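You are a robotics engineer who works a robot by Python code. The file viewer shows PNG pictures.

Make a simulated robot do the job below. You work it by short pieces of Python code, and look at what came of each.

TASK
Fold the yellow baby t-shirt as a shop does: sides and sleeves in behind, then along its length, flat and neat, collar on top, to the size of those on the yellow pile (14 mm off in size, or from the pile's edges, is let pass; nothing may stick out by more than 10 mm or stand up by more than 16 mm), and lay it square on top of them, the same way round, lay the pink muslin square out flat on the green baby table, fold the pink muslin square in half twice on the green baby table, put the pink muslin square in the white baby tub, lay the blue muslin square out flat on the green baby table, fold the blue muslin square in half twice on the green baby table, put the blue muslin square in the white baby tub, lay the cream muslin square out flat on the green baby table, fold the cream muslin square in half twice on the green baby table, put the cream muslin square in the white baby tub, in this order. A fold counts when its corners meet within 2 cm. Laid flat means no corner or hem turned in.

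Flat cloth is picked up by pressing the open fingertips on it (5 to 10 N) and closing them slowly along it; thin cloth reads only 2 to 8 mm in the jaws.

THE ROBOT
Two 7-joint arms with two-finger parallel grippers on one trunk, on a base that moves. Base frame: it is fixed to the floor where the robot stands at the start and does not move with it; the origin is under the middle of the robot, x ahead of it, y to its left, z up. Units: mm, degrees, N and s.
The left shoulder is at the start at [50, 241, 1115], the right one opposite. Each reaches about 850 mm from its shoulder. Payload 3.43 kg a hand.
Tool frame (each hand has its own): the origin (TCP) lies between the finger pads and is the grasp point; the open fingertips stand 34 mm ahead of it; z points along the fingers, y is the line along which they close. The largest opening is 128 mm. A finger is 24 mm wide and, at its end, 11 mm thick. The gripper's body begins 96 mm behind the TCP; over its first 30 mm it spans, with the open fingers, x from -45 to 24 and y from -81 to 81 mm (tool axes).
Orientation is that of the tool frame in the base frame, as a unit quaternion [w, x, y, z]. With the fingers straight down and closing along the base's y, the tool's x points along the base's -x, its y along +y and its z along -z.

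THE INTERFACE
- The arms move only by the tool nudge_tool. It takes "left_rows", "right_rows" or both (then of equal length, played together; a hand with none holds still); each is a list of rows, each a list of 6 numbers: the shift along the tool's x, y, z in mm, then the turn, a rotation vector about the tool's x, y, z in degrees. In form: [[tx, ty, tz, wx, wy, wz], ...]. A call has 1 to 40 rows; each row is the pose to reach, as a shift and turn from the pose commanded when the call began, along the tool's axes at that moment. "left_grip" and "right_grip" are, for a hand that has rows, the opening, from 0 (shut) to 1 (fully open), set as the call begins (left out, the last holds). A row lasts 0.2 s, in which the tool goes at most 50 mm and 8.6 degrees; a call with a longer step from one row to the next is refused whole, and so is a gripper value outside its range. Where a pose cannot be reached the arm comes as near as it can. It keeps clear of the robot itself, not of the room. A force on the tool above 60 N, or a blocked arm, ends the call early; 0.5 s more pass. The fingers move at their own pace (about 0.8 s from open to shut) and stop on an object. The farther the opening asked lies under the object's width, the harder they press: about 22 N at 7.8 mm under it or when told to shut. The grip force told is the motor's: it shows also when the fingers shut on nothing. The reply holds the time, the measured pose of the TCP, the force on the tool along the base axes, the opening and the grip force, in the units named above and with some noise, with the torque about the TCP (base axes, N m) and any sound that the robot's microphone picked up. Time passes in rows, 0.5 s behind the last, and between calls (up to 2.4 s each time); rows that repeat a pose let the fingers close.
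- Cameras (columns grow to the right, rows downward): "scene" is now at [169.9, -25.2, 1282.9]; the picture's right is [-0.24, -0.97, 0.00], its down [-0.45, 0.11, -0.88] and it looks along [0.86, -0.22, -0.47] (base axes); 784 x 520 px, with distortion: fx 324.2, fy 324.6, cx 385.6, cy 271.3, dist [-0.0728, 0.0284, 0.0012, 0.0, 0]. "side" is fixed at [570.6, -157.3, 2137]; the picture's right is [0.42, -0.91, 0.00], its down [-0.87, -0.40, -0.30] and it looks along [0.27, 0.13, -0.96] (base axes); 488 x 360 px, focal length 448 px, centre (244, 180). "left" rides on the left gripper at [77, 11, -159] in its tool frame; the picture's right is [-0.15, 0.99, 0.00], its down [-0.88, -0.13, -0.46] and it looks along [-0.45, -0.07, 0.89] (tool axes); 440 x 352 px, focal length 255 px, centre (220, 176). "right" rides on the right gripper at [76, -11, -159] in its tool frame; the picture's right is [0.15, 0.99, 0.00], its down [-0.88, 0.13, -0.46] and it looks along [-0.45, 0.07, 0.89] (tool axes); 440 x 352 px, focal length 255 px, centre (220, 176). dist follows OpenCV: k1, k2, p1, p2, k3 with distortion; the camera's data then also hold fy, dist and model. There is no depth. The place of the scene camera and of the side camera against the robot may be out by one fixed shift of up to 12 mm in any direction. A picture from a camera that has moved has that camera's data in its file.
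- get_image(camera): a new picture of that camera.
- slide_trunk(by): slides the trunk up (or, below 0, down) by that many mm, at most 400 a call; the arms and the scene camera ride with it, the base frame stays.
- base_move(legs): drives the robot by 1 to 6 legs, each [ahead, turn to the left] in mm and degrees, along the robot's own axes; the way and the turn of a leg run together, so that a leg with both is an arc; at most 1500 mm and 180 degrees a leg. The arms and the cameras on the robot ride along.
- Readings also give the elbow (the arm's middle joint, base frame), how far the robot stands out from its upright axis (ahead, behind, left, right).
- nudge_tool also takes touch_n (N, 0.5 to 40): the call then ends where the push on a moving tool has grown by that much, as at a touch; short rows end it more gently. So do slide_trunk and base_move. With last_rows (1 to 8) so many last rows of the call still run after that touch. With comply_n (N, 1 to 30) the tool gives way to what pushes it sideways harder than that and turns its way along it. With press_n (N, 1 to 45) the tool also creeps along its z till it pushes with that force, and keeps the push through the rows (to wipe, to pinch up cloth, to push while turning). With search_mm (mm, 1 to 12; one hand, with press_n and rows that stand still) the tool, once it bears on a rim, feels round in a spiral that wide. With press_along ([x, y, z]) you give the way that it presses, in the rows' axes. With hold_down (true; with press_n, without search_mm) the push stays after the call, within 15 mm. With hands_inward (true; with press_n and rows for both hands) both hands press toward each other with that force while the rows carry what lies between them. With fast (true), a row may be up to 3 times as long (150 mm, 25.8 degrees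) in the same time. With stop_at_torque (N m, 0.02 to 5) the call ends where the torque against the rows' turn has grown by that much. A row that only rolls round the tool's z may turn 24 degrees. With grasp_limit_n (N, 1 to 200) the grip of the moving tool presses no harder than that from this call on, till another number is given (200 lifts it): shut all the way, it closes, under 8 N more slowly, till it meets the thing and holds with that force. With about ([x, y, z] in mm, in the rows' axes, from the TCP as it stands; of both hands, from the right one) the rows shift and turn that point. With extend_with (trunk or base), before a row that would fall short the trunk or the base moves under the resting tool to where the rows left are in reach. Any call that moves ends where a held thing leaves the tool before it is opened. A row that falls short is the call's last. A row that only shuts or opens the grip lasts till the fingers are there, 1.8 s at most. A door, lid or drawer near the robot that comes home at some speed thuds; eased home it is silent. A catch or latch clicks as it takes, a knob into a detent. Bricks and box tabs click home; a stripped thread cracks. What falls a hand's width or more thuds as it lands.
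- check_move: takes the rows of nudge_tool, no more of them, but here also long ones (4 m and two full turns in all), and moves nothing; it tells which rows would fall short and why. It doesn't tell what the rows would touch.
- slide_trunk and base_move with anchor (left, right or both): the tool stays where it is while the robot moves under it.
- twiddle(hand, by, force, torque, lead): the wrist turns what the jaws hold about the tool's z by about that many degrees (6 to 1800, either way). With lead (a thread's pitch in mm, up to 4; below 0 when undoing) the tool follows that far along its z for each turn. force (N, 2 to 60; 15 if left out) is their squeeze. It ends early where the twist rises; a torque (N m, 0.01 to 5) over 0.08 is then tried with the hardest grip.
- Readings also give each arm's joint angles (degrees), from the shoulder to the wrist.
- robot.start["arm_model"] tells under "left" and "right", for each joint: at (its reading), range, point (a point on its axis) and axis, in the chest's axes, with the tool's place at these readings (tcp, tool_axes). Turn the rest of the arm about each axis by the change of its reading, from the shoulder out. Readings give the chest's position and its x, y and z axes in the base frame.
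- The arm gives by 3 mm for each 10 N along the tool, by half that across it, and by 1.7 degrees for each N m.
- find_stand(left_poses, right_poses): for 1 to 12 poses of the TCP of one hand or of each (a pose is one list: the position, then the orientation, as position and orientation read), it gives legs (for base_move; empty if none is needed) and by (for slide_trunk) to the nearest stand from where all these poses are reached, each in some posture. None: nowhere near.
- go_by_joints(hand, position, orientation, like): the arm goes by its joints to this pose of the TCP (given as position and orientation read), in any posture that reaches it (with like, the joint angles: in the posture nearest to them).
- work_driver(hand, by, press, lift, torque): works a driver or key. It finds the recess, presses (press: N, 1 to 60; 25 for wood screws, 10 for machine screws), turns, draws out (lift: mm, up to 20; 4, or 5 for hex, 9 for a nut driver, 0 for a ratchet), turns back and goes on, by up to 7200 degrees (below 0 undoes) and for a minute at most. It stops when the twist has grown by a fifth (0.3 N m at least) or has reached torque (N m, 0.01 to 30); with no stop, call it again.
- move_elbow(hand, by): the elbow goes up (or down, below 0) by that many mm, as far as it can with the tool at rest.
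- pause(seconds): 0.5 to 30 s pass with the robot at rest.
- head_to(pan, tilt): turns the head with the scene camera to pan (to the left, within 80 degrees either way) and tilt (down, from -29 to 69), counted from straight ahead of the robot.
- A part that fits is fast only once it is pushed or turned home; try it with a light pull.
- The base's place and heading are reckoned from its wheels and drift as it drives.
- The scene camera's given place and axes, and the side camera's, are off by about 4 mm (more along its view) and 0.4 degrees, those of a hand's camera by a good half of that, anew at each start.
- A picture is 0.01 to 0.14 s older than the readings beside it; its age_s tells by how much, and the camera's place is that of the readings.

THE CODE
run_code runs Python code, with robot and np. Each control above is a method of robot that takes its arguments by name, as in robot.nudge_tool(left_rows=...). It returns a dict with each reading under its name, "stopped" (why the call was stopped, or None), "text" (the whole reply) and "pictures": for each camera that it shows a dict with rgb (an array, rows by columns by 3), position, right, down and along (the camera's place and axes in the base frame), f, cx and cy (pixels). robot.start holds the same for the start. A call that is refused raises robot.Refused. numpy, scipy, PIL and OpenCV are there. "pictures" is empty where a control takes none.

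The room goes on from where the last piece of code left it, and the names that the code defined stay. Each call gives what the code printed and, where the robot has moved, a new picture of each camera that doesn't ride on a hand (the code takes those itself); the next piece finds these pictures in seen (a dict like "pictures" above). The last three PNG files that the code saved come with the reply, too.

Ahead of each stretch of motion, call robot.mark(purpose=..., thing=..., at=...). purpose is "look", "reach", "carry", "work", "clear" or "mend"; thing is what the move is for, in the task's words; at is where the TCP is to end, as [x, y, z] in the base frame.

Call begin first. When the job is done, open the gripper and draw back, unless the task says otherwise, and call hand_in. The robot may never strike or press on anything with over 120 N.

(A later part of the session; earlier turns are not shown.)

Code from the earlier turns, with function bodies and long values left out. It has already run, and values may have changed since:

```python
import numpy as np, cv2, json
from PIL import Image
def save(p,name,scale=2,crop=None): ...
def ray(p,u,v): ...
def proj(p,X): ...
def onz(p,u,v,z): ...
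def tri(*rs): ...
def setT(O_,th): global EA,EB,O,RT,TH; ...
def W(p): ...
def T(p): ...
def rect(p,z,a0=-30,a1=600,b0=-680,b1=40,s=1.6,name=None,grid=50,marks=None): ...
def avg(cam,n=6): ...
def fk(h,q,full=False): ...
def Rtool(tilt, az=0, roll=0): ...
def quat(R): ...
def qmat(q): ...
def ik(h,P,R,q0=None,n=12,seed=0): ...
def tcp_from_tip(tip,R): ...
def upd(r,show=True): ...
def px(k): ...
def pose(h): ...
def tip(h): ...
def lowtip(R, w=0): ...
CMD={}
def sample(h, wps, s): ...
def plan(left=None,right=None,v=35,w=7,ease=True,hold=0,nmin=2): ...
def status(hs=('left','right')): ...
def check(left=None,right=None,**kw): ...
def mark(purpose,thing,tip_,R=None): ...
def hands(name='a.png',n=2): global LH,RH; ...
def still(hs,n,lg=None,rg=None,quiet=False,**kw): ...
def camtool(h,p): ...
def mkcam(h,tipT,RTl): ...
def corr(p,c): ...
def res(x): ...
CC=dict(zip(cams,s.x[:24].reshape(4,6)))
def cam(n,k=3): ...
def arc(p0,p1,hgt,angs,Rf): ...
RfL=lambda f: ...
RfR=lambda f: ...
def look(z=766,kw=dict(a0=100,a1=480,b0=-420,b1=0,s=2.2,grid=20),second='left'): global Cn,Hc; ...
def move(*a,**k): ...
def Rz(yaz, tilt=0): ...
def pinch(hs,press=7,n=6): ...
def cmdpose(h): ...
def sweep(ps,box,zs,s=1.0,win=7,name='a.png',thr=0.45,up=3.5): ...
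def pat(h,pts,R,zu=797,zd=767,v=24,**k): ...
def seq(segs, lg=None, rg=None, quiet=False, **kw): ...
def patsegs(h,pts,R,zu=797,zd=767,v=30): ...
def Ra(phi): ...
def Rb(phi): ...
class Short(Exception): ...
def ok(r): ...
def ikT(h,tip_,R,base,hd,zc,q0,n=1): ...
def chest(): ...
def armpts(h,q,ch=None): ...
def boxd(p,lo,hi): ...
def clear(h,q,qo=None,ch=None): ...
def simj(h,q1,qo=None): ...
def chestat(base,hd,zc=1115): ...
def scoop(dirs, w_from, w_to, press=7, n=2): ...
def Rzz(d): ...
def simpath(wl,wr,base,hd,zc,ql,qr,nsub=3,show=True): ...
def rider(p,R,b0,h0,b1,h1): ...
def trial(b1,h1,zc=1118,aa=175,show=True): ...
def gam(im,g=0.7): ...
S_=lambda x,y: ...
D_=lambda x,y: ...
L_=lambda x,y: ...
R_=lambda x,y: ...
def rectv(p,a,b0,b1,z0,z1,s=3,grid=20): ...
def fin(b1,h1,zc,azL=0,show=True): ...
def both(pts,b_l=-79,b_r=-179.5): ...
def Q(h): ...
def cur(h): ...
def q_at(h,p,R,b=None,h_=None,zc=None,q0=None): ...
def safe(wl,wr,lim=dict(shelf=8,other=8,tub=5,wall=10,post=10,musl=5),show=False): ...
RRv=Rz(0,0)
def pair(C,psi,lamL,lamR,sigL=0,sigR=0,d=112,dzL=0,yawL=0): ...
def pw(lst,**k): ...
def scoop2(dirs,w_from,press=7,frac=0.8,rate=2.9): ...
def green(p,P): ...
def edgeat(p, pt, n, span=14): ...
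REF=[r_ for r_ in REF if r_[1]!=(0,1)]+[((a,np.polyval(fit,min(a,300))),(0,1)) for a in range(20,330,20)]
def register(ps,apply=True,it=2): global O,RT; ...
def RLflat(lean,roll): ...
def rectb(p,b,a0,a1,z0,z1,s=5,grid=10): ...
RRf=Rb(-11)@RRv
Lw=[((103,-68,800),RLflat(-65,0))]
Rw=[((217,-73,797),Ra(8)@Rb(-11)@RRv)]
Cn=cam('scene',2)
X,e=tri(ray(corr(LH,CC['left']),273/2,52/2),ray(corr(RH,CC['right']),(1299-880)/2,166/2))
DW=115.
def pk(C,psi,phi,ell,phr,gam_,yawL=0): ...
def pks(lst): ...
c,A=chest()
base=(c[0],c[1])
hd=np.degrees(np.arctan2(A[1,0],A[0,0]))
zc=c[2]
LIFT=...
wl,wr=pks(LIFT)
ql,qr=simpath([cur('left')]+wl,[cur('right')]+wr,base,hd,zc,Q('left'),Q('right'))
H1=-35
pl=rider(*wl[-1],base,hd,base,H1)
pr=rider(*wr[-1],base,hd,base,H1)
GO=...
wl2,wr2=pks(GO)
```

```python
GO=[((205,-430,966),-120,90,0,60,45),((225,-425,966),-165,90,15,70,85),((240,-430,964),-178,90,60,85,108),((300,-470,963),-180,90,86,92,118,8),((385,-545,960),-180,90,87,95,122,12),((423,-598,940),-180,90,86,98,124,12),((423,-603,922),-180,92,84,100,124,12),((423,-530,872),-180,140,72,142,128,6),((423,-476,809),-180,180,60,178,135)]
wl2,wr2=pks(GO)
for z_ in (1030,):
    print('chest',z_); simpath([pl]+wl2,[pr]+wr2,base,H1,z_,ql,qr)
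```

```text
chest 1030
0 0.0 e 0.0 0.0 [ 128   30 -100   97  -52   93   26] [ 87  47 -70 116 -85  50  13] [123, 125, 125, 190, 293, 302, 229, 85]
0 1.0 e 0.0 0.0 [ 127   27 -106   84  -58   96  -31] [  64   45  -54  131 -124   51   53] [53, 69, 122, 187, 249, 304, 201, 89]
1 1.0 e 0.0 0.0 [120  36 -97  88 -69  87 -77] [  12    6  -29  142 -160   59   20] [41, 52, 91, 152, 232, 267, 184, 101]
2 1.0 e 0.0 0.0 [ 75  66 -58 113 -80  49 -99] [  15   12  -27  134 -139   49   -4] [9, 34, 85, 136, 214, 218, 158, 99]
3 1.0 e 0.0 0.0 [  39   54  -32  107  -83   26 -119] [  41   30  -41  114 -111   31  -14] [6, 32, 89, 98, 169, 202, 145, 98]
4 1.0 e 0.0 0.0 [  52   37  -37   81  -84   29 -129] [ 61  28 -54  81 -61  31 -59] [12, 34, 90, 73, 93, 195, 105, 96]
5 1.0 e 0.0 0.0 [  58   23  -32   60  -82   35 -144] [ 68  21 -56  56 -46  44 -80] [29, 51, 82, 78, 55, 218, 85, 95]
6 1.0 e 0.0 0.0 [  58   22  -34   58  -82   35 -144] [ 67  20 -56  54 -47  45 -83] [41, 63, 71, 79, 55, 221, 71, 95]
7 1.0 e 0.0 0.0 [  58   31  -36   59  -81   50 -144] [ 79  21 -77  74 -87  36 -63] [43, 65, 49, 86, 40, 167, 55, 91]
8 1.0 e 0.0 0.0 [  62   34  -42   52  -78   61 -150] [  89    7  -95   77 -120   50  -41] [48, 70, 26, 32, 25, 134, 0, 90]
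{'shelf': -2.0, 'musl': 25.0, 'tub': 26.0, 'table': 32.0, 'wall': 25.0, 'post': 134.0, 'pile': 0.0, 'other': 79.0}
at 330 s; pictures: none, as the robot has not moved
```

```python
LIFT=[((159,-95,840),0,50,-45,28,11),((159,-135,895),0,80,-25,45,14),((168,-105,935),-12,90,-12,55,22),((180,-25,965),-30,90,-5,62,36)]
wl,wr=pks(LIFT)
ql,qr=simpath([cur('left')]+wl,[cur('right')]+wr,base,hd,zc,Q('left'),Q('right'))
pl=rider(*wl[-1],base,hd,base,H1); pr=rider(*wr[-1],base,hd,base,H1); print(pl[0],pr[0])
GO=[((205,-385,960),-122,90,0,75,82),((212,-365,942),-165,90,15,88,118),((218,-362,930),-178,90,55,94,128),((262,-362,928),-180,90,82,97,128,5),((385,-375,930),-180,90,84,98,126,8),((423,-470,940),-180,90,85,98,124,10),((423,-598,938),-180,90,85,98,124,12),((423,-603,922),-180,92,84,100,124,12),((423,-530,872),-180,140,72,142,128,6),((423,-476,809),-180,180,60,178,135)]
wl2,wr2=pks(GO)
for z_ in (1030,):
    print('chest',z_); simpath([pl]+wl2,[pr]+wr2,base,H1,z_,ql,qr)
```

```text
0 0.0 e 0.0 0.0 [ 46  53 -68  98 -50  61   0] [ 87  11 -97  75 -78  77 -13] [33, 59, 218, 20, 238, 216, 285, 82]
0 1.0 e 0.0 0.0 [ 65  51 -75 114 -71  62  36] [ 81  32 -85  95 -80  66 -18] [32, 57, 198, 67, 237, 238, 257, 86]
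1 1.0 e 0.0 0.0 [ 94  35 -88 117 -75  69  65] [ 73  48 -74 102 -67  61 -35] [19, 43, 179, 121, 223, 264, 240, 85]
2 1.0 e 0.0 0.0 [109  29 -96 109 -65  79  50] [ 67  50 -67 104 -63  55 -34] [20, 44, 162, 159, 224, 263, 240, 86]
3 1.0 e 0.0 0.0 [ 117   35 -101  104  -63   88   20] [ 63  43 -63 103 -67  45 -27] [25, 54, 137, 187, 227, 240, 228, 88]
{'shelf': 18.0, 'musl': 43.0, 'tub': 137.0, 'table': 20.0, 'wall': 223.0, 'post': 216.0, 'pile': 228.0, 'other': 82.0}
[ 174.7 -358.5  970. ] [ 191.6 -472.2  965. ]
chest 1030
0 0.0 e 0.0 0.0 [ 128   32 -102   95  -53   95   16] [ 74  43 -63 103 -64  49 -18] [97, 115, 122, 187, 290, 297, 211, 88]
0 1.0 e 0.0 0.0 [ 128   36 -105   93  -59   97  -32] [ 51  42 -52 110 -54  36 -41] [49, 68, 86, 150, 248, 292, 208, 101]
1 1.0 e 0.0 0.0 [119  48 -95 102 -71  88 -74] [ 52  45 -67 124 -79  11 -33] [41, 65, 65, 127, 245, 258, 180, 94]
2 1.0 e 0.0 0.0 [  62   78  -48  122  -76   52 -103] [  32   32  -46  128 -111   32  -18] [31, 57, 61, 125, 235, 228, 161, 92]
3 1.0 e 0.0 0.0 [   4   57    5  117  -71   41 -133] [  36   25  -47  121 -117   35  -16] [33, 66, 62, 103, 200, 187, 140, 94]
4 1.0 e 0.0 0.0 [  27   40    3   90  -79   59 -141] [  61   18  -67   93 -102   18  -21] [33, 55, 60, 29, 84, 85, 129, 95]
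5 1.0 e 0.0 0.0 [  44   34  -15   76  -82   49 -142] [ 67  20 -66  77 -61  23 -60] [26, 48, 74, 45, 50, 127, 123, 95]
6 1.0 e 0.0 0.0 [  59   23  -34   60  -82   35 -143] [ 68  21 -56  55 -46  44 -81] [28, 50, 80, 82, 55, 216, 85, 95]
7 1.0 e 0.0 0.0 [  58   22  -34   58  -82   35 -144] [ 67  20 -56  54 -47  45 -83] [41, 63, 71, 79, 55, 221, 71, 95]
8 1.0 e 0.0 0.0 [  58   31  -36   59  -81   50 -144] [ 79  21 -77  74 -87  36 -63] [43, 65, 49, 86, 40, 167, 55, 91]
9 1.0 e 0.0 0.0 [  62   34  -42   52  -78   61 -150] [  89    7  -95   77 -120   50  -41] [48, 70, 26, 32, 25, 134, 0, 90]
{'shelf': 23.0, 'musl': 48.0, 'tub': 26.0, 'table': 29.0, 'wall': 25.0, 'post': 85.0, 'pile': 0.0, 'other': 85.0}
at 330 s; pictures: none, as the robot has not moved
```

```python
LIFT=[((157,-95,840),0,50,-45,28,11),((155,-135,895),0,80,-25,45,13),((162,-105,935),-12,90,-12,55,21),((176,-30,966),-30,90,-5,62,35)]
wl,wr=pks(LIFT)
safe(wl,wr); rows,_=plan(wl,wr,v=26,w=7); t=robot.check_move(**rows)['text']; print(t)
if 'every row' in t:
    mark('carry','yellow baby t-shirt',(176,-30,966),wl[-1][1])
    r=ok(move(wl,wr,v=26,w=7))
hands('h.png'); Cn=cam('scene',2); save(Cn,'s.png',3,(220,130,520,430))
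```

```text
{'shelf': 27.0, 'musl': 52.0, 'tub': 138.0, 'table': 20.0, 'wall': 232.0, 'post': 216.0, 'pile': 232.0, 'other': 82.0}
every row is in reach
["left joints allow a turn about the tool's z of: [200.0, -180.0]", "right joints allow a turn about the tool's z of: [280.0, -150.0]"]
left tip [126.1  -0.1 970.6] z [-0.04, -0.08, -1.0] w 6.6 gf 12.4 F [-0.1 -1.1  0.9] q [104.0, 36.0, -85.0, 105.0, -71.0, 98.0, 26.0] el [ -46.  252. 1182.]
right tip [227.  -59.7 966.5] z [-0.13, 0.92, -0.38] w 4.0 gf 21.7 F [ 0.3 -1.4  0.5] q [72.0, 47.0, -76.0, 105.0, -58.0, 37.0, -30.0] el [ 153. -586. 1052.]
at 334 s; pictures: scene, side, h.png, s.png
```

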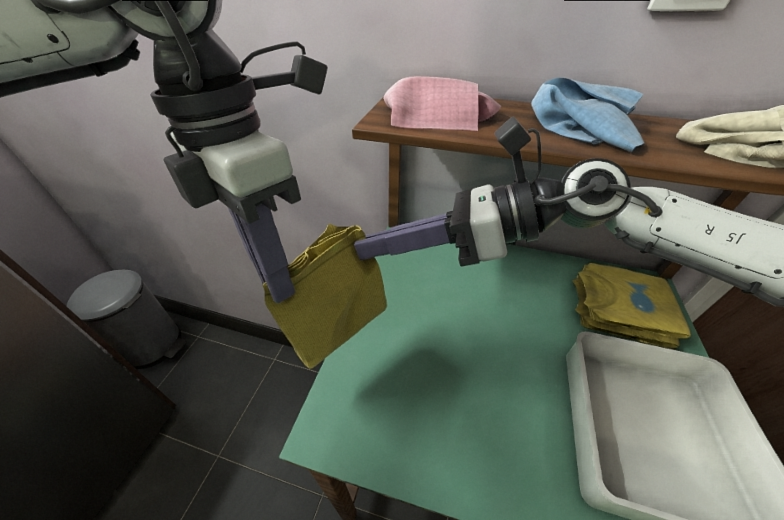

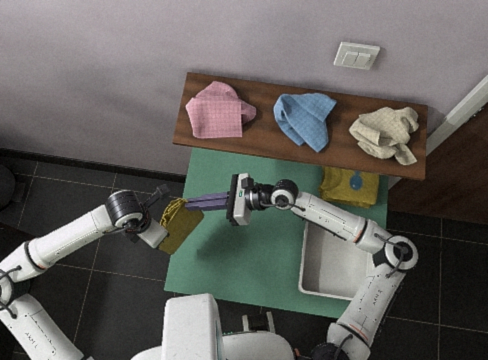

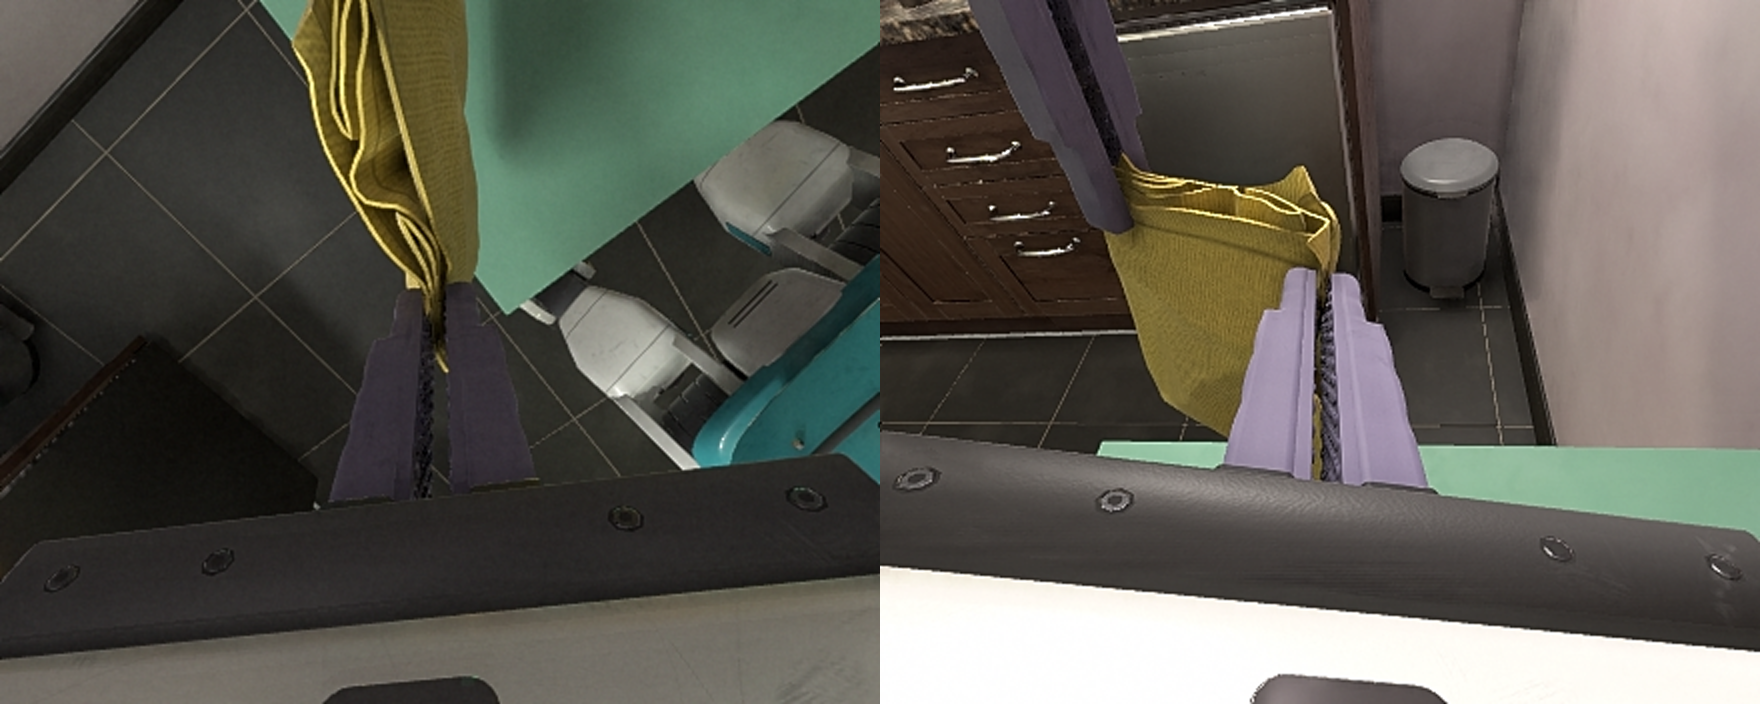

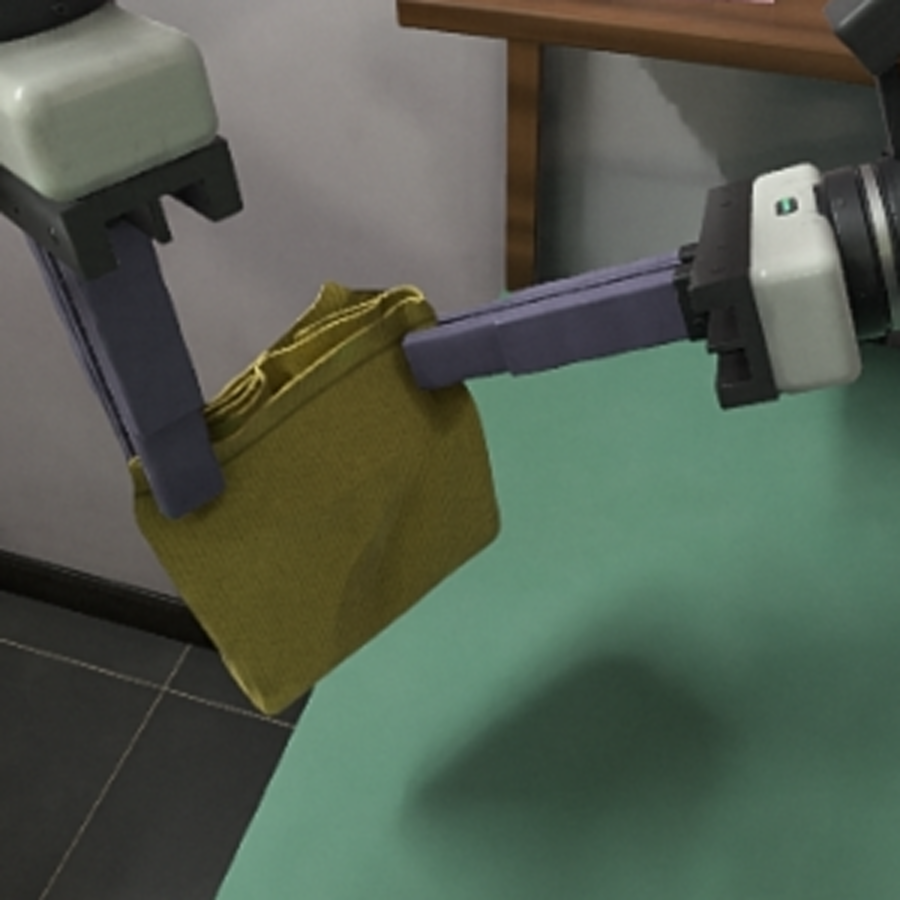

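```python
def onplane(p,u,v,P0,n):
    o,d=ray(p,u,v); o=T(o); d=d@RT; return o+d*((np.array(P0)-o)@n)/(d@n)
nrm=Rzz(-30)@np.array([0,1.,0]); zs=[]
for u,v in ((220+268/3,130+713/3),(220+499/3,130+535/3)):
    X=onplane(Cn,u,v,(176,-30,966),nrm); print(X); zs.append(X[2])
if min(zs)>822:
    mark('carry','yellow baby t-shirt',(180,-415,966),wl[-1][1])
    r=upd(robot.base_move(legs=[[0,-35-hd]])); CMD['left']=CMD['right']=None
    Cn=cam('scene',3); register([Cn]); status(); c,A=chest(); print(c,np.degrees(np.arctan2(A[1,0],A[0,0])))
    rect(Cn,762,name='a.png',a0=-20,a1=570,b0=-680,b1=20,s=1.5,grid=50)
```

```text
[127.   -1.7 795.2]
[270.  -84.3 796.6]
at 334 s; pictures: none, as the robot has not moved
```

```python
Rc=corr(RH,CC['right']); Sd=cam('side',3)
X,e=tri(ray(Cn,220+268/3,130+713/3),ray(Rc,(1165-880)/2,400/2)); print(T(X),e)
save(gam(Sd['rgb']),'s.png',10,(145,185,225,265))
```

```text
[102.3 -23.6 849.6] [0.6 0.6]
at 336 s; pictures: s.png
```

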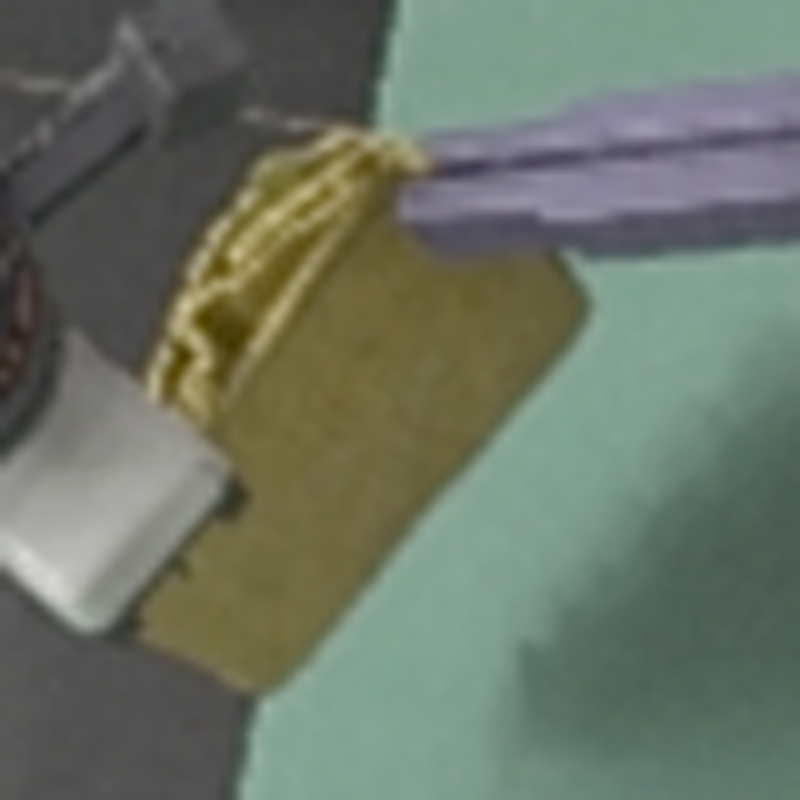

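```python
mark('carry','yellow baby t-shirt',(180,-415,966),wl[-1][1])
r=upd(robot.base_move(legs=[[0,round(float(-35-hd),1)]])); CMD['left']=CMD['right']=None
Cn=cam('scene',3); register([Cn]); status(); c,A=chest(); print(c,np.degrees(np.arctan2(A[1,0],A[0,0])))
rect(Cn,762,name='a.png',a0=-20,a1=570,b0=-680,b1=20,s=1.5,grid=50);
```

```text
n 31 shift [5.7 7.7] deg -1.07 res 4.15
n 33 shift [-3.7 -0.7] deg 2.22 res 0.65
left tip [ 167.8 -354.8  970.7] z [-0.09, -0.02, -1.0] w 6.6 gf 12.0 F [-1.1 -0.6  0.8] q [104.0, 36.0, -85.0, 105.0, -71.0, 98.0, 26.0] el [ 252.  -61. 1182.]
right tip [ 185.3 -469.9  966.3] z [0.62, 0.69, -0.38] w 3.8 gf 21.9 F [-1.2 -0.5  0.1] q [72.0, 47.0, -76.0, 105.0, -58.0, 37.0, -30.0] el [-268. -747. 1051.]
[-229.5 -222.5 1116.1] -34.57915677153269
at 339 s; pictures: scene, side, a.png
```

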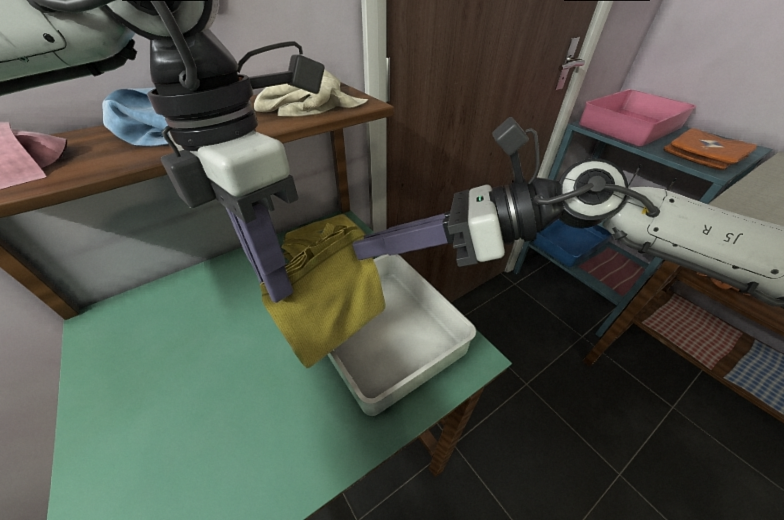

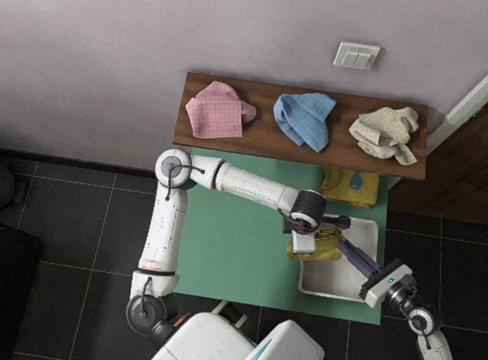

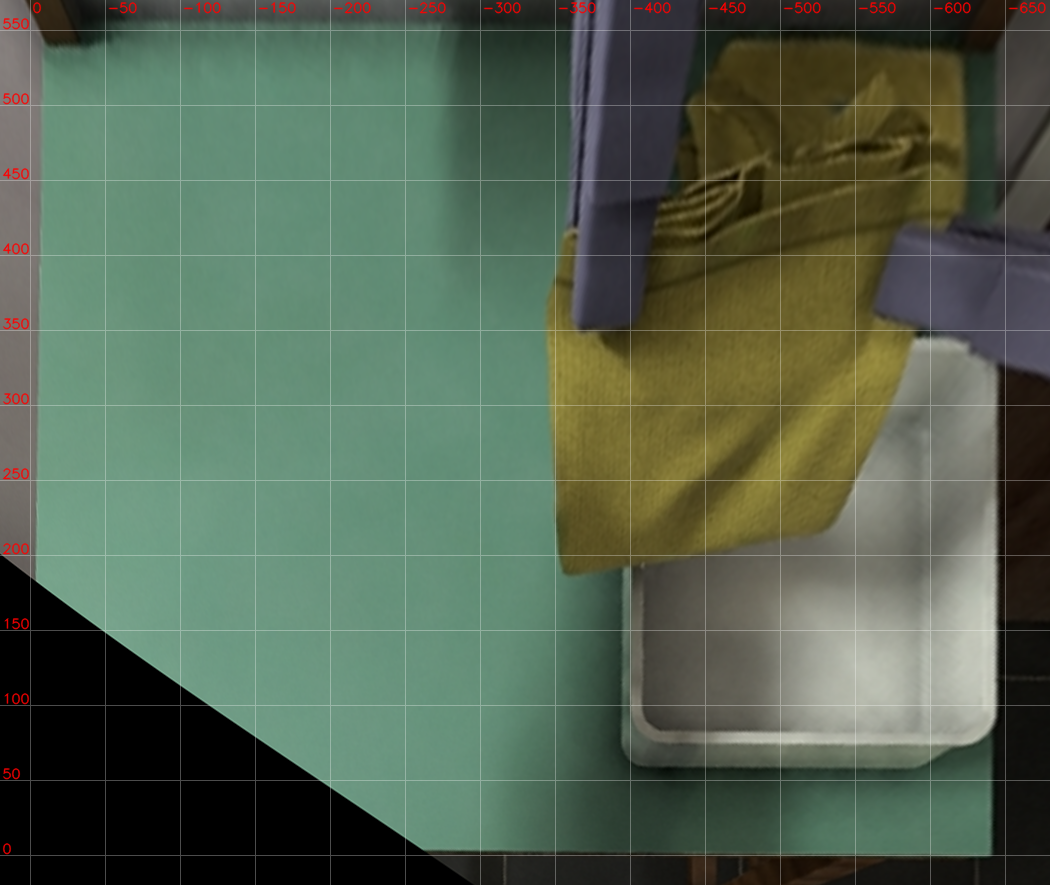

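```python
register([Cn],it=3); status(); c,A=chest(); print(c,np.degrees(np.arctan2(A[1,0],A[0,0])))
for pt,n in REF:
    d=edgeat(Cn,pt,n,18)
    if d is not None: print(np.round(pt),n,d,end=' | ')
rect(Cn,762,name='a.png',a0=-20,a1=570,b0=-680,b1=20,s=1.5,grid=50);
```

```text
n 33 shift [ 0.1 -0.2] deg -0.03 res 0.5
n 33 shift [-0.2  0. ] deg 0.02 res 0.52
n 33 shift [0.1 0. ] deg -0.02 res 0.48
left tip [ 167.8 -354.6  970.7] z [-0.09, -0.02, -1.0] w 6.6 gf 12.0 F [-1.1 -0.6  0.8] q [104.0, 36.0, -85.0, 105.0, -71.0, 98.0, 26.0] el [ 252.  -61. 1182.]
right tip [ 185.3 -469.7  966.3] z [0.62, 0.69, -0.38] w 3.8 gf 21.9 F [-1.2 -0.5  0.1] q [72.0, 47.0, -76.0, 105.0, -58.0, 37.0, -30.0] el [-267. -747. 1051.]
[-229.6 -222.5 1116.1] -34.55058397242157
[   2. -305.] (-1, 0) 0.0 | [   2. -330.] (-1, 0) 0.0 | [   2. -355.] (-1, 0) 0.0 | [   2. -380.] (-1, 0) 0.0 | [   1. -430.] (-1, 0) -0.75 | [   0. -455.] (-1, 0) 0.0 | [   0. -480.] (-1, 0) 0.5 | [   0. -505.] (-1, 0) 0.25 | [   0. -530.] (-1, 0) 0.25 | [   0. -555.] (-1, 0) -0.25 | [  -0. -580.] (-1, 0) -0.25 | [  -0. -605.] (-1, 0) 0.0 | [  -1. -630.] (-1, 0) 0.25 | [  90. -399.] (0, -1) 2.0 | [ 105. -400.] (0, -1) 0.0 | [ 120. -400.] (0, -1) 0.5 | [ 135. -400.] (0, -1) 0.5 | [ 150. -400.] (0, -1) 0.25 | [ 165. -400.] (0, -1) 0.5 | [ 180. -400.] (0, -1) 0.25 | [  60. -515.] (1, 0) -1.0 | [  58. -540.] (1, 0) -1.75 | [  57. -565.] (1, 0) 0.5 | [  15. -647.] (0, -1) -5.75 | [  30. -648.] (0, -1) -6.0 | [  45. -648.] (0, -1) -6.0 | [200.  -7.] (0, 1) 3.75 | [220.  -8.] (0, 1) 3.5 | [240.  -8.] (0, 1) 3.5 | [260.  -8.] (0, 1) 3.5 | [280.  -8.] (0, 1) 3.5 | [300.  -8.] (0, 1) 3.5 | [320.  -8.] (0, 1) 3.25 |
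at 339 s; pictures: a.png
```

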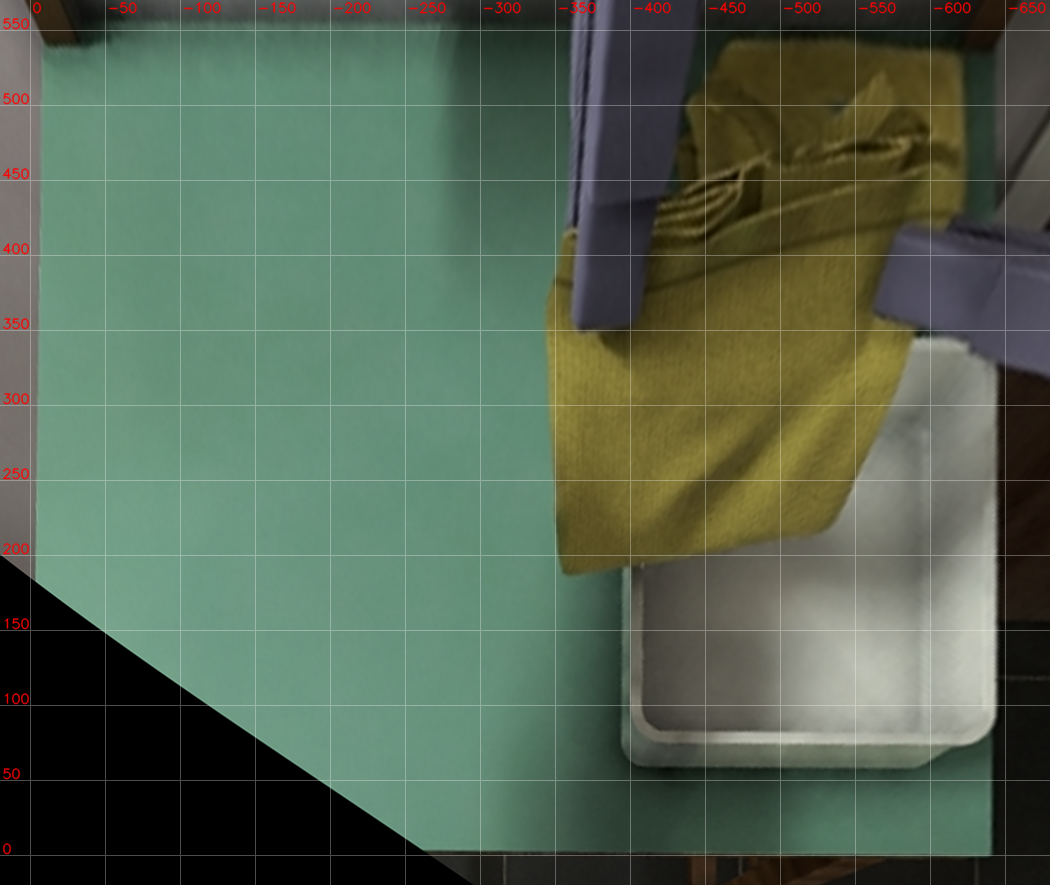

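```python
REF=[r_ for r_ in REF if not (r_[1]==(1,0) or (r_[1]==(0,-1) and r_[0][1]>-500))]
register([Cn],it=2); status(); c,A=chest(); print(c,np.degrees(np.arctan2(A[1,0],A[0,0])))
base=(c[0],c[1]); hd=np.degrees(np.arctan2(A[1,0],A[0,0])); zc=c[2]
wl2,wr2=pks(GO)
for z_ in (zc,1030):
    print('chest',z_); simpath([cur('left')]+wl2,[cur('right')]+wr2,base,hd,z_,Q('left'),Q('right'))
```

```text
n 23 shift [0.4 3.9] deg -0.12 res 0.22
n 22 shift [-0.  0.] deg 0.02 res 0.29
left tip [ 167.6 -358.4  970.7] z [-0.09, -0.02, -1.0] w 6.6 gf 12.0 F [-1.1 -0.6  0.8] q [104.0, 36.0, -85.0, 105.0, -71.0, 98.0, 26.0] el [ 251.  -65. 1182.]
right tip [ 185.3 -473.6  966.3] z [0.62, 0.69, -0.38] w 3.8 gf 21.9 F [-1.2 -0.5  0.1] q [72.0, 47.0, -76.0, 105.0, -58.0, 37.0, -30.0] el [-267. -752. 1051.]
[-230.  -227.1 1116.1] -34.44605717852149
chest 1116.0999999999995
0 0.0 e 0.0 0.0 [ 117   35 -101  105  -63   88   21] [ 66  46 -68 105 -64  40 -27] [104, 122, 123, 188, 270, 298, 216, 89]
0 1.0 e 0.0 0.0 [ 117   39 -104  101  -69   90  -28] [ 40  39 -52 105 -52  37 -56] [49, 68, 86, 151, 248, 293, 208, 101]
1 1.0 e 0.0 0.0 [106  51 -93 109 -82  81 -72] [ 31  39 -57 117 -66  18 -63] [41, 65, 65, 127, 245, 264, 180, 94]
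2 1.0 e 0.0 0.0 [  42   78  -43  122  -82   41 -110] [ 52  43 -83 120 -56  -2 -71] [31, 57, 61, 125, 235, 228, 161, 92]
3 1.0 e 0.0 0.0 [  -1   42    6  111  -75   48 -147] [ 61  37 -90 114 -43  -7 -81] [33, 66, 62, 107, 200, 187, 140, 94]
4 1.0 e 0.0 0.0 [  22   31    7   82  -80   62 -155] [ 58  19 -76  87 -71   8 -56] [33, 55, 64, 69, 84, 85, 129, 95]
5 1.0 e 0.0 0.0 [  37   26   -7   68  -82   53 -157] [ 56  17 -62  71 -55  25 -78] [26, 48, 74, 93, 50, 127, 123, 95]
6 1.0 e 0.0 0.0 [  51   15  -21   51  -82   39 -162] [ 60  17 -53  48 -44  46 -94] [28, 50, 80, 120, 55, 233, 85, 95]
7 1.0 e 0.0 0.0 [  51   14  -21   48  -81   39 -164] [ 60  16 -53  45 -45  48 -97] [41, 63, 71, 106, 55, 238, 71, 95]
8 1.0 e 0.0 0.0 [  52   24  -27   49  -82   51 -159] [ 70  20 -77  70 -88  30 -70] [43, 65, 49, 86, 40, 177, 55, 91]
9 1.0 e 0.0 0.0 [  57   27  -36   40  -80   60 -164] [  79    5  -96   73 -131   45  -38] [36, 59, 26, 32, 25, 142, 0, 90]
{'shelf': 23.0, 'musl': 48.0, 'tub': 26.0, 'table': 32.0, 'wall': 25.0, 'post': 85.0, 'pile': 0.0, 'other': 86.0}
chest 1030
0 0.0 e 0.0 0.0 [ 128   32 -101   96  -52   95   17] [ 75  44 -63 105 -64  47 -16] [104, 122, 123, 188, 294, 301, 216, 89]
0 1.0 e 0.0 0.0 [ 128   35 -105   93  -59   97  -33] [ 51  42 -52 110 -54  35 -41] [49, 68, 86, 150, 248, 295, 208, 101]
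1 1.0 e 0.0 0.0 [119  48 -95 102 -71  88 -75] [ 55  46 -70 125 -81   8 -31] [41, 65, 65, 127, 245, 262, 180, 94]
2 1.0 e 0.0 0.0 [  62   78  -48  122  -75   52 -104] [  29   29  -43  128 -113   35  -18] [31, 57, 61, 125, 235, 228, 161, 92]
3 1.0 e 0.0 0.0 [   7   45   10  116  -80   53 -129] [  35   24  -46  121 -119   36  -16] [33, 66, 62, 60, 200, 187, 140, 94]
4 1.0 e 0.0 0.0 [  28   40    2   89  -79   60 -142] [  62   19  -68   93 -104   18  -19] [33, 55, 60, 28, 84, 85, 129, 95]
5 1.0 e 0.0 0.0 [  45   34  -15   75  -82   50 -143] [ 67  21 -67  78 -62  22 -59] [26, 48, 74, 46, 50, 127, 123, 95]
6 1.0 e 0.0 0.0 [  59   23  -33   59  -82   36 -144] [ 67  21 -56  57 -47  43 -80] [28, 50, 80, 82, 55, 219, 85, 95]
7 1.0 e 0.0 0.0 [  58   22  -34   57  -82   36 -146] [ 67  21 -56  55 -48  44 -83] [41, 63, 71, 79, 55, 223, 71, 95]
8 1.0 e 0.0 0.0 [  59   30  -35   58  -81   50 -145] [ 79  22 -77  74 -88  36 -61] [43, 65, 49, 86, 40, 169, 55, 91]
9 1.0 e 0.0 0.0 [  63   34  -42   51  -78   62 -151] [  89    7  -95   77 -121   50  -40] [48, 70, 26, 32, 25, 136, 0, 90]
{'shelf': 23.0, 'musl': 48.0, 'tub': 26.0, 'table': 28.0, 'wall': 25.0, 'post': 85.0, 'pile': 0.0, 'other': 86.0}
at 339 s; pictures: none, as the robot has not moved
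```

```python
import inspect
status()
print(GO)
```

```text
left tip [ 167.6 -358.4  970.7] z [-0.09, -0.02, -1.0] w 6.6 gf 12.0 F [-1.1 -0.6  0.8] q [104.0, 36.0, -85.0, 105.0, -71.0, 98.0, 26.0] el [ 251.  -65. 1182.]
right tip [ 185.3 -473.6  966.3] z [0.62, 0.69, -0.38] w 3.8 gf 21.9 F [-1.2 -0.5  0.1] q [72.0, 47.0, -76.0, 105.0, -58.0, 37.0, -30.0] el [-267. -752. 1051.]
[((205, -385, 960), -122, 90, 0, 75, 82), ((212, -365, 942), -165, 90, 15, 88, 118), ((218, -362, 930), -178, 90, 55, 94, 128), ((262, -362, 928), -180, 90, 82, 97, 128, 5), ((385, -375, 930), -180, 90, 84, 98, 126, 8), ((423, -470, 940), -180, 90, 85, 98, 124, 10), ((423, -598, 938), -180, 90, 85, 98, 124, 12), ((423, -603, 922), -180, 92, 84, 100, 124, 12), ((423, -530, 872), -180, 140, 72, 142, 128, 6), ((423, -476, 809), -180, 180, 60, 178, 135)]
at 339 s; pictures: none, as the robot has not moved
```

```python
S=cam('scene',3); D=cam('side',3)
save(S,'s.png',2); save(D,'d.png',2); hands('h.png')
```

```text
at 339 s; pictures: s.png, d.png, h.png
```

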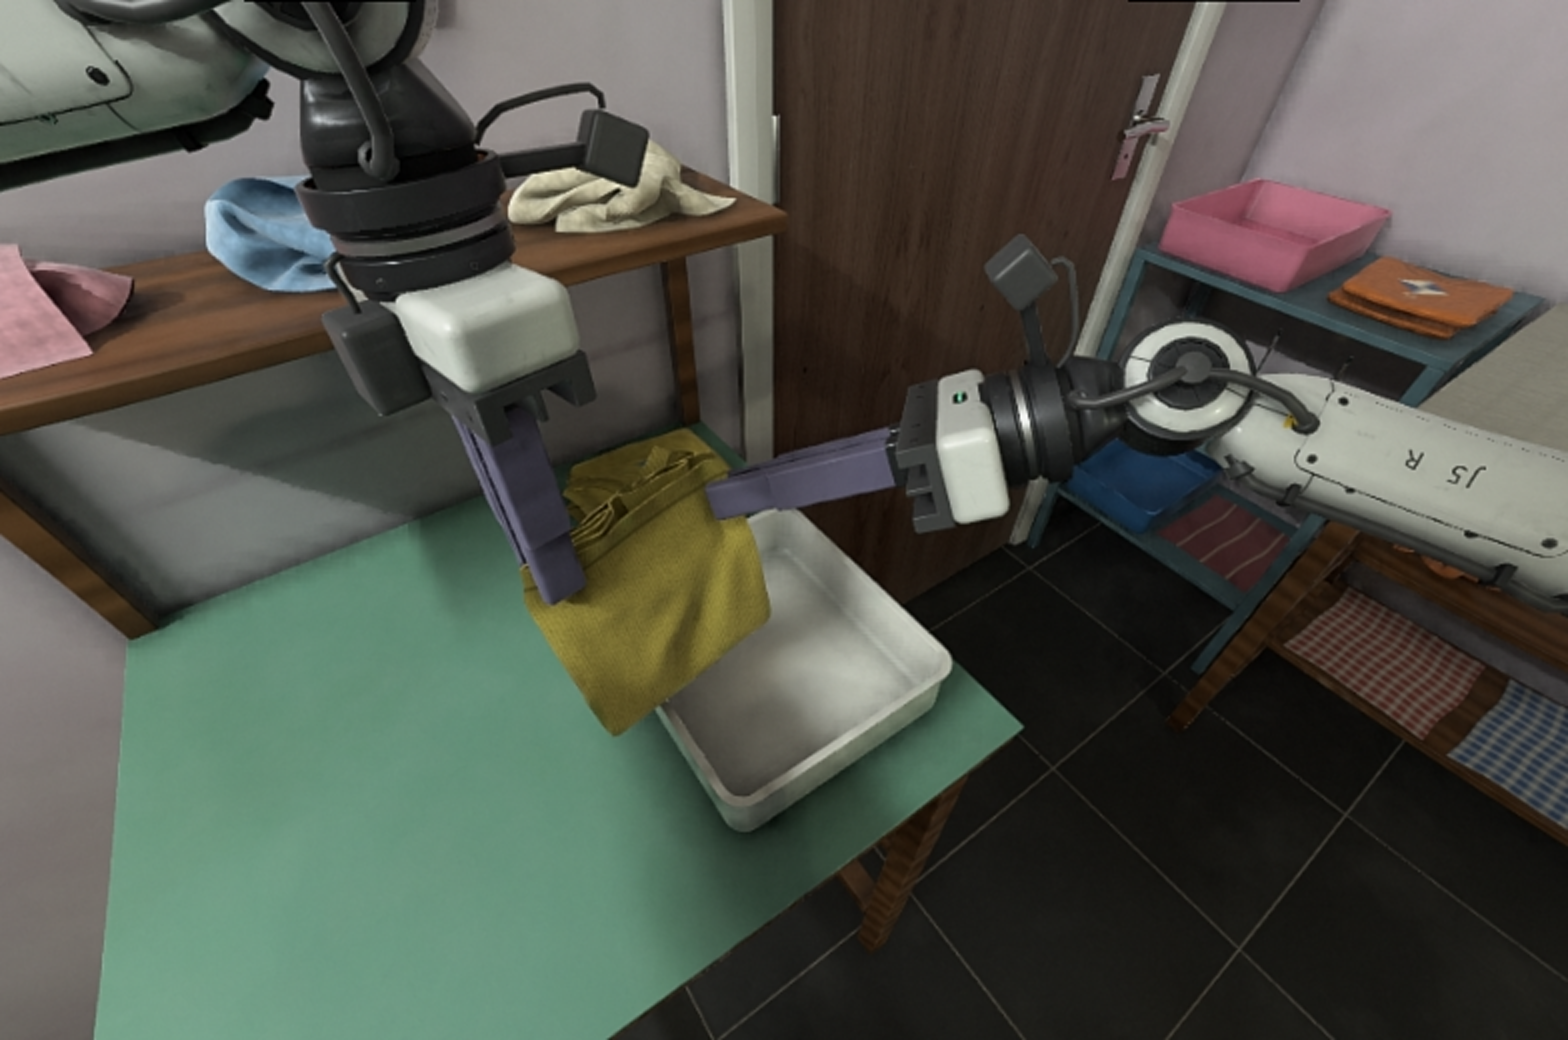

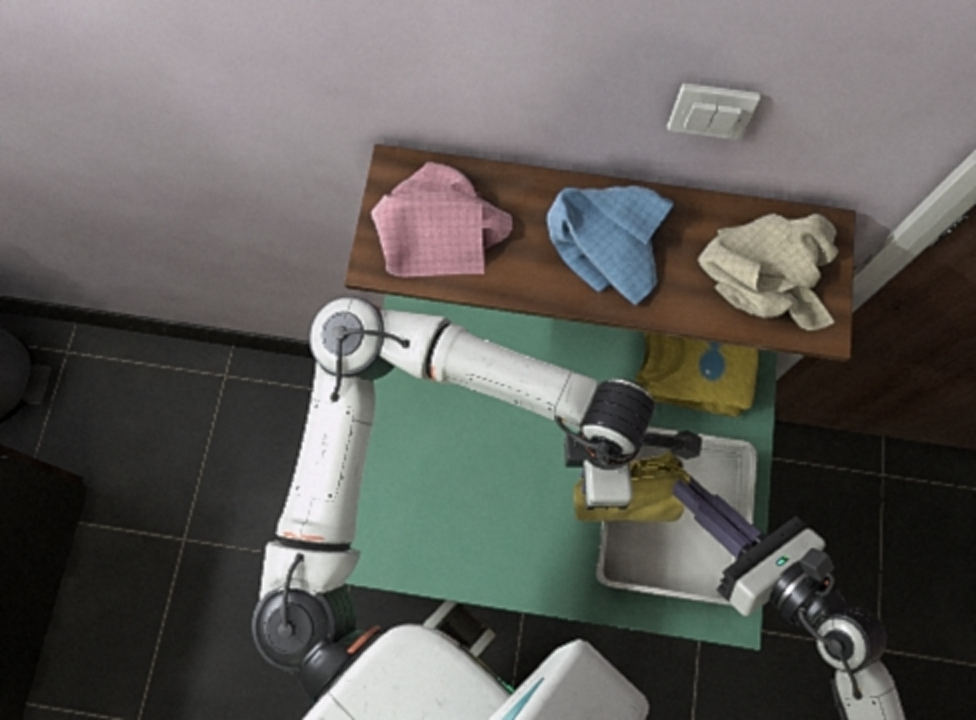

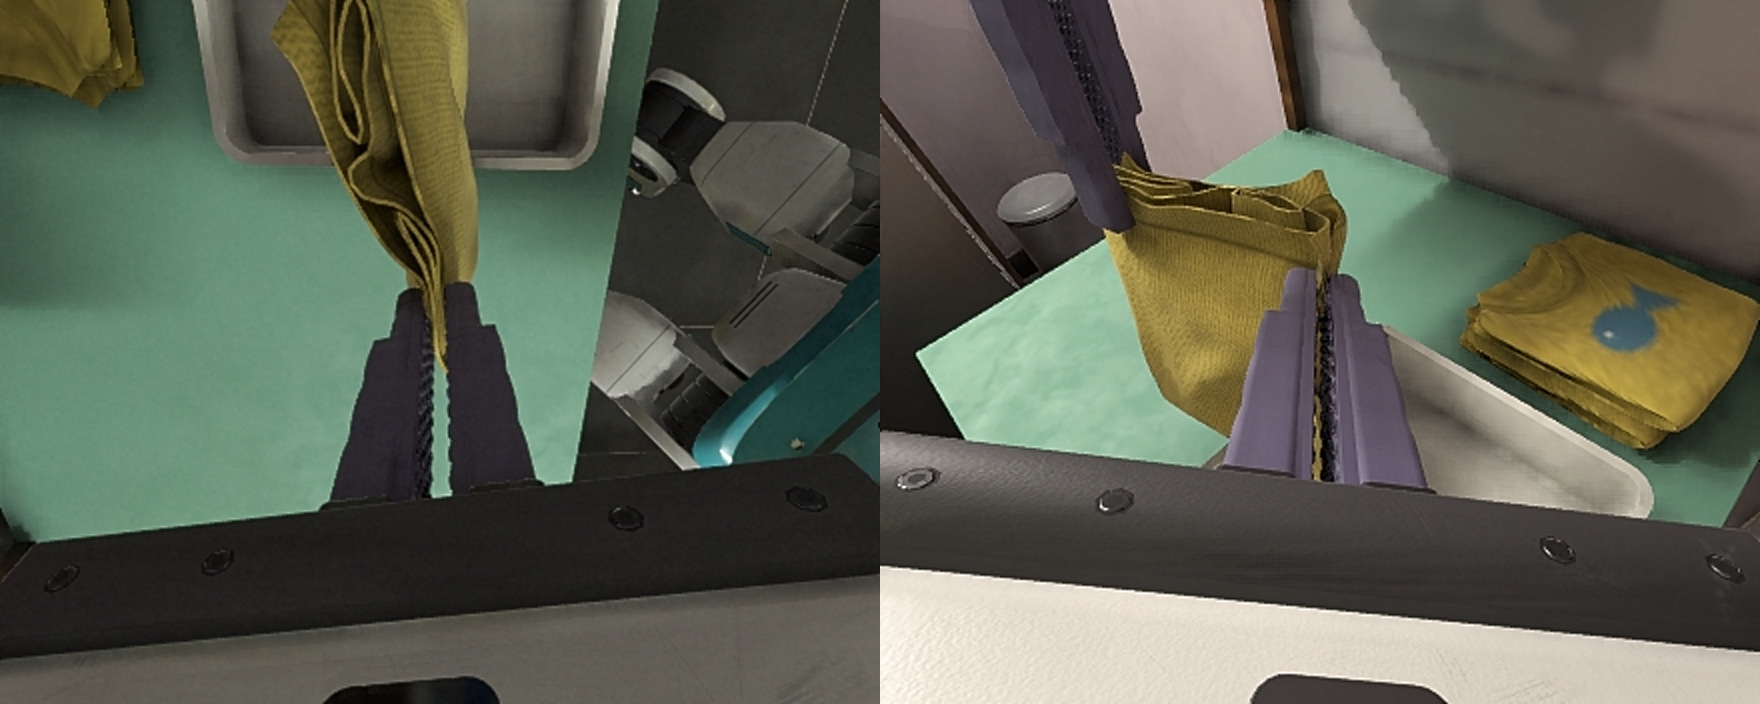

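```python
i1=rect(RH,796,310,540,-650,-390,s=3.5,grid=25); i2=rect(D,796,310,540,-650,-390,s=3.5,grid=25)
Image.fromarray(np.hstack([i1,i2])).save('p.png')
wl,wr=pks(GO)
for z in (1116,1070,1030):
    print(z); simpath([cur('left')]+wl,[cur('right')]+wr,base,hd,z,Q('left'),Q('right'))
```

```text
1116
0 0.0 e 0.0 0.0 [ 117   35 -101  105  -63   88   21] [ 63  45 -64 105 -67  43 -25] [104, 122, 123, 188, 270, 298, 216, 89]
0 1.0 e 0.0 0.0 [ 117   39 -104  101  -69   90  -28] [ 39  39 -51 105 -52  37 -56] [49, 68, 86, 151, 248, 293, 208, 101]
1 1.0 e 0.0 0.0 [106  51 -93 109 -82  81 -72] [ 31  39 -57 117 -66  18 -63] [41, 65, 65, 127, 245, 264, 180, 94]
2 1.0 e 0.0 0.0 [  42   78  -43  122  -82   41 -110] [ 52  43 -83 120 -56  -2 -71] [31, 57, 61, 125, 235, 228, 161, 92]
3 1.0 e 0.0 0.0 [  -1   43    6  111  -74   47 -147] [ 61  37 -90 114 -43  -7 -81] [33, 66, 62, 111, 200, 187, 140, 94]
4 1.0 e 0.0 0.0 [  22   31    7   82  -80   62 -155] [ 58  19 -76  87 -71   8 -56] [33, 55, 64, 69, 84, 85, 129, 95]
5 1.0 e 0.0 0.0 [  37   26   -7   68  -82   53 -157] [ 56  17 -62  71 -55  25 -78] [26, 48, 74, 93, 50, 127, 123, 95]
6 1.0 e 0.0 0.0 [  51   15  -21   51  -82   39 -162] [ 60  17 -53  48 -44  46 -94] [28, 50, 80, 120, 55, 233, 85, 95]
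7 1.0 e 0.0 0.0 [  51   14  -21   48  -81   39 -164] [ 60  16 -53  45 -45  48 -97] [41, 63, 71, 106, 55, 238, 71, 95]
8 1.0 e 0.0 0.0 [  52   24  -27   49  -82   51 -159] [ 70  20 -77  70 -88  30 -70] [43, 65, 49, 86, 40, 177, 55, 91]
9 1.0 e 0.0 0.0 [  57   27  -36   40  -80   60 -164] [  79    5  -96   73 -131   45  -38] [36, 60, 26, 32, 25, 142, 0, 90]
{'shelf': 23.0, 'musl': 48.0, 'tub': 26.0, 'table': 32.0, 'wall': 25.0, 'post': 85.0, 'pile': 0.0, 'other': 86.0}
1070
0 0.0 e 0.0 0.0 [ 123   34 -101  101  -57   91   19] [ 69  45 -63 106 -66  45 -20] [104, 122, 123, 188, 282, 299, 216, 89]
0 1.0 e 0.0 0.0 [ 123   37 -104   97  -63   93  -31] [ 46  41 -52 108 -53  36 -48] [49, 68, 86, 151, 248, 293, 208, 101]
1 1.0 e 0.0 0.0 [113  50 -94 106 -76  85 -74] [ 43  43 -64 122 -72  12 -48] [41, 65, 65, 127, 245, 261, 180, 94]
2 1.0 e 0.0 0.0 [  52   78  -45  123  -78   47 -107] [  28   33  -48  125 -109   27  -26] [31, 57, 61, 125, 235, 228, 161, 92]
3 1.0 e 0.0 0.0 [   3   40   11  114  -81   54 -136] [  30   24  -47  118 -116   33  -24] [33, 66, 62, 67, 200, 187, 140, 94]
4 1.0 e 0.0 0.0 [  25   36    5   86  -80   61 -148] [ 57  18 -68  91 -97  15 -30] [33, 55, 64, 44, 84, 85, 129, 95]
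5 1.0 e 0.0 0.0 [  40   30  -11   72  -82   51 -149] [ 62  19 -65  75 -59  23 -67] [26, 48, 74, 66, 50, 127, 123, 95]
6 1.0 e 0.0 0.0 [  54   19  -28   56  -82   37 -152] [ 64  20 -54  54 -46  44 -86] [28, 50, 80, 100, 55, 226, 85, 95]
7 1.0 e 0.0 0.0 [  54   18  -28   54  -82   37 -154] [ 63  19 -54  51 -47  45 -89] [41, 63, 71, 99, 55, 230, 71, 95]
8 1.0 e 0.0 0.0 [  55   27  -32   55  -81   50 -151] [ 75  21 -77  73 -89  33 -64] [43, 65, 49, 86, 40, 172, 55, 91]
9 1.0 e 0.0 0.0 [  59   31  -39   47  -79   61 -156] [  85    6  -96   76 -126   48  -39] [48, 70, 26, 32, 25, 139, 0, 90]
{'shelf': 23.0, 'musl': 48.0, 'tub': 26.0, 'table': 32.0, 'wall': 25.0, 'post': 85.0, 'pile': 0.0, 'other': 86.0}
1030
0 0.0 e 0.0 0.0 [ 128   32 -101   96  -52   95   17] [ 75  44 -63 105 -64  47 -16] [104, 122, 123, 188, 294, 301, 216, 89]
0 1.0 e 0.0 0.0 [ 128   35 -105   93  -59   97  -33] [ 51  42 -52 110 -54  35 -41] [49, 68, 86, 150, 248, 295, 208, 101]
1 1.0 e 0.0 0.0 [119  48 -95 102 -71  88 -75] [ 55  46 -70 125 -81   8 -31] [41, 65, 65, 127, 245, 262, 180, 94]
2 1.0 e 0.0 0.0 [  62   78  -48  122  -75   52 -104] [  29   29  -43  128 -113   35  -18] [31, 57, 61, 125, 235, 228, 161, 92]
3 1.0 e 0.0 0.0 [   7   45   10  116  -80   53 -129] [  35   24  -46  121 -119   36  -16] [33, 66, 62, 60, 200, 187, 140, 94]
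4 1.0 e 0.0 0.0 [  28   40    2   89  -79   60 -142] [  62   19  -68   93 -104   18  -19] [33, 55, 60, 28, 84, 85, 129, 95]
5 1.0 e 0.0 0.0 [  45   34  -15   75  -82   50 -143] [ 67  21 -67  78 -62  22 -59] [26, 48, 74, 46, 50, 127, 123, 95]
6 1.0 e 0.0 0.0 [  59   23  -33   59  -82   36 -144] [ 67  21 -56  57 -47  43 -80] [28, 50, 80, 82, 55, 219, 85, 95]
7 1.0 e 0.0 0.0 [  58   22  -34   57  -82   36 -146] [ 67  21 -56  55 -48  44 -83] [41, 63, 71, 79, 55, 223, 71, 95]
8 1.0 e 0.0 0.0 [  59   30  -35   58  -81   50 -145] [ 79  22 -77  74 -88  36 -61] [43, 65, 49, 86, 40, 169, 55, 91]
9 1.0 e 0.0 0.0 [  63   34  -42   51  -78   62 -151] [  89    7  -95   77 -121   50  -40] [48, 70, 26, 32, 25, 136, 0, 90]
{'shelf': 23.0, 'musl': 48.0, 'tub': 26.0, 'table': 28.0, 'wall': 25.0, 'post': 85.0, 'pile': 0.0, 'other': 86.0}
at 339 s; pictures: p.png
```

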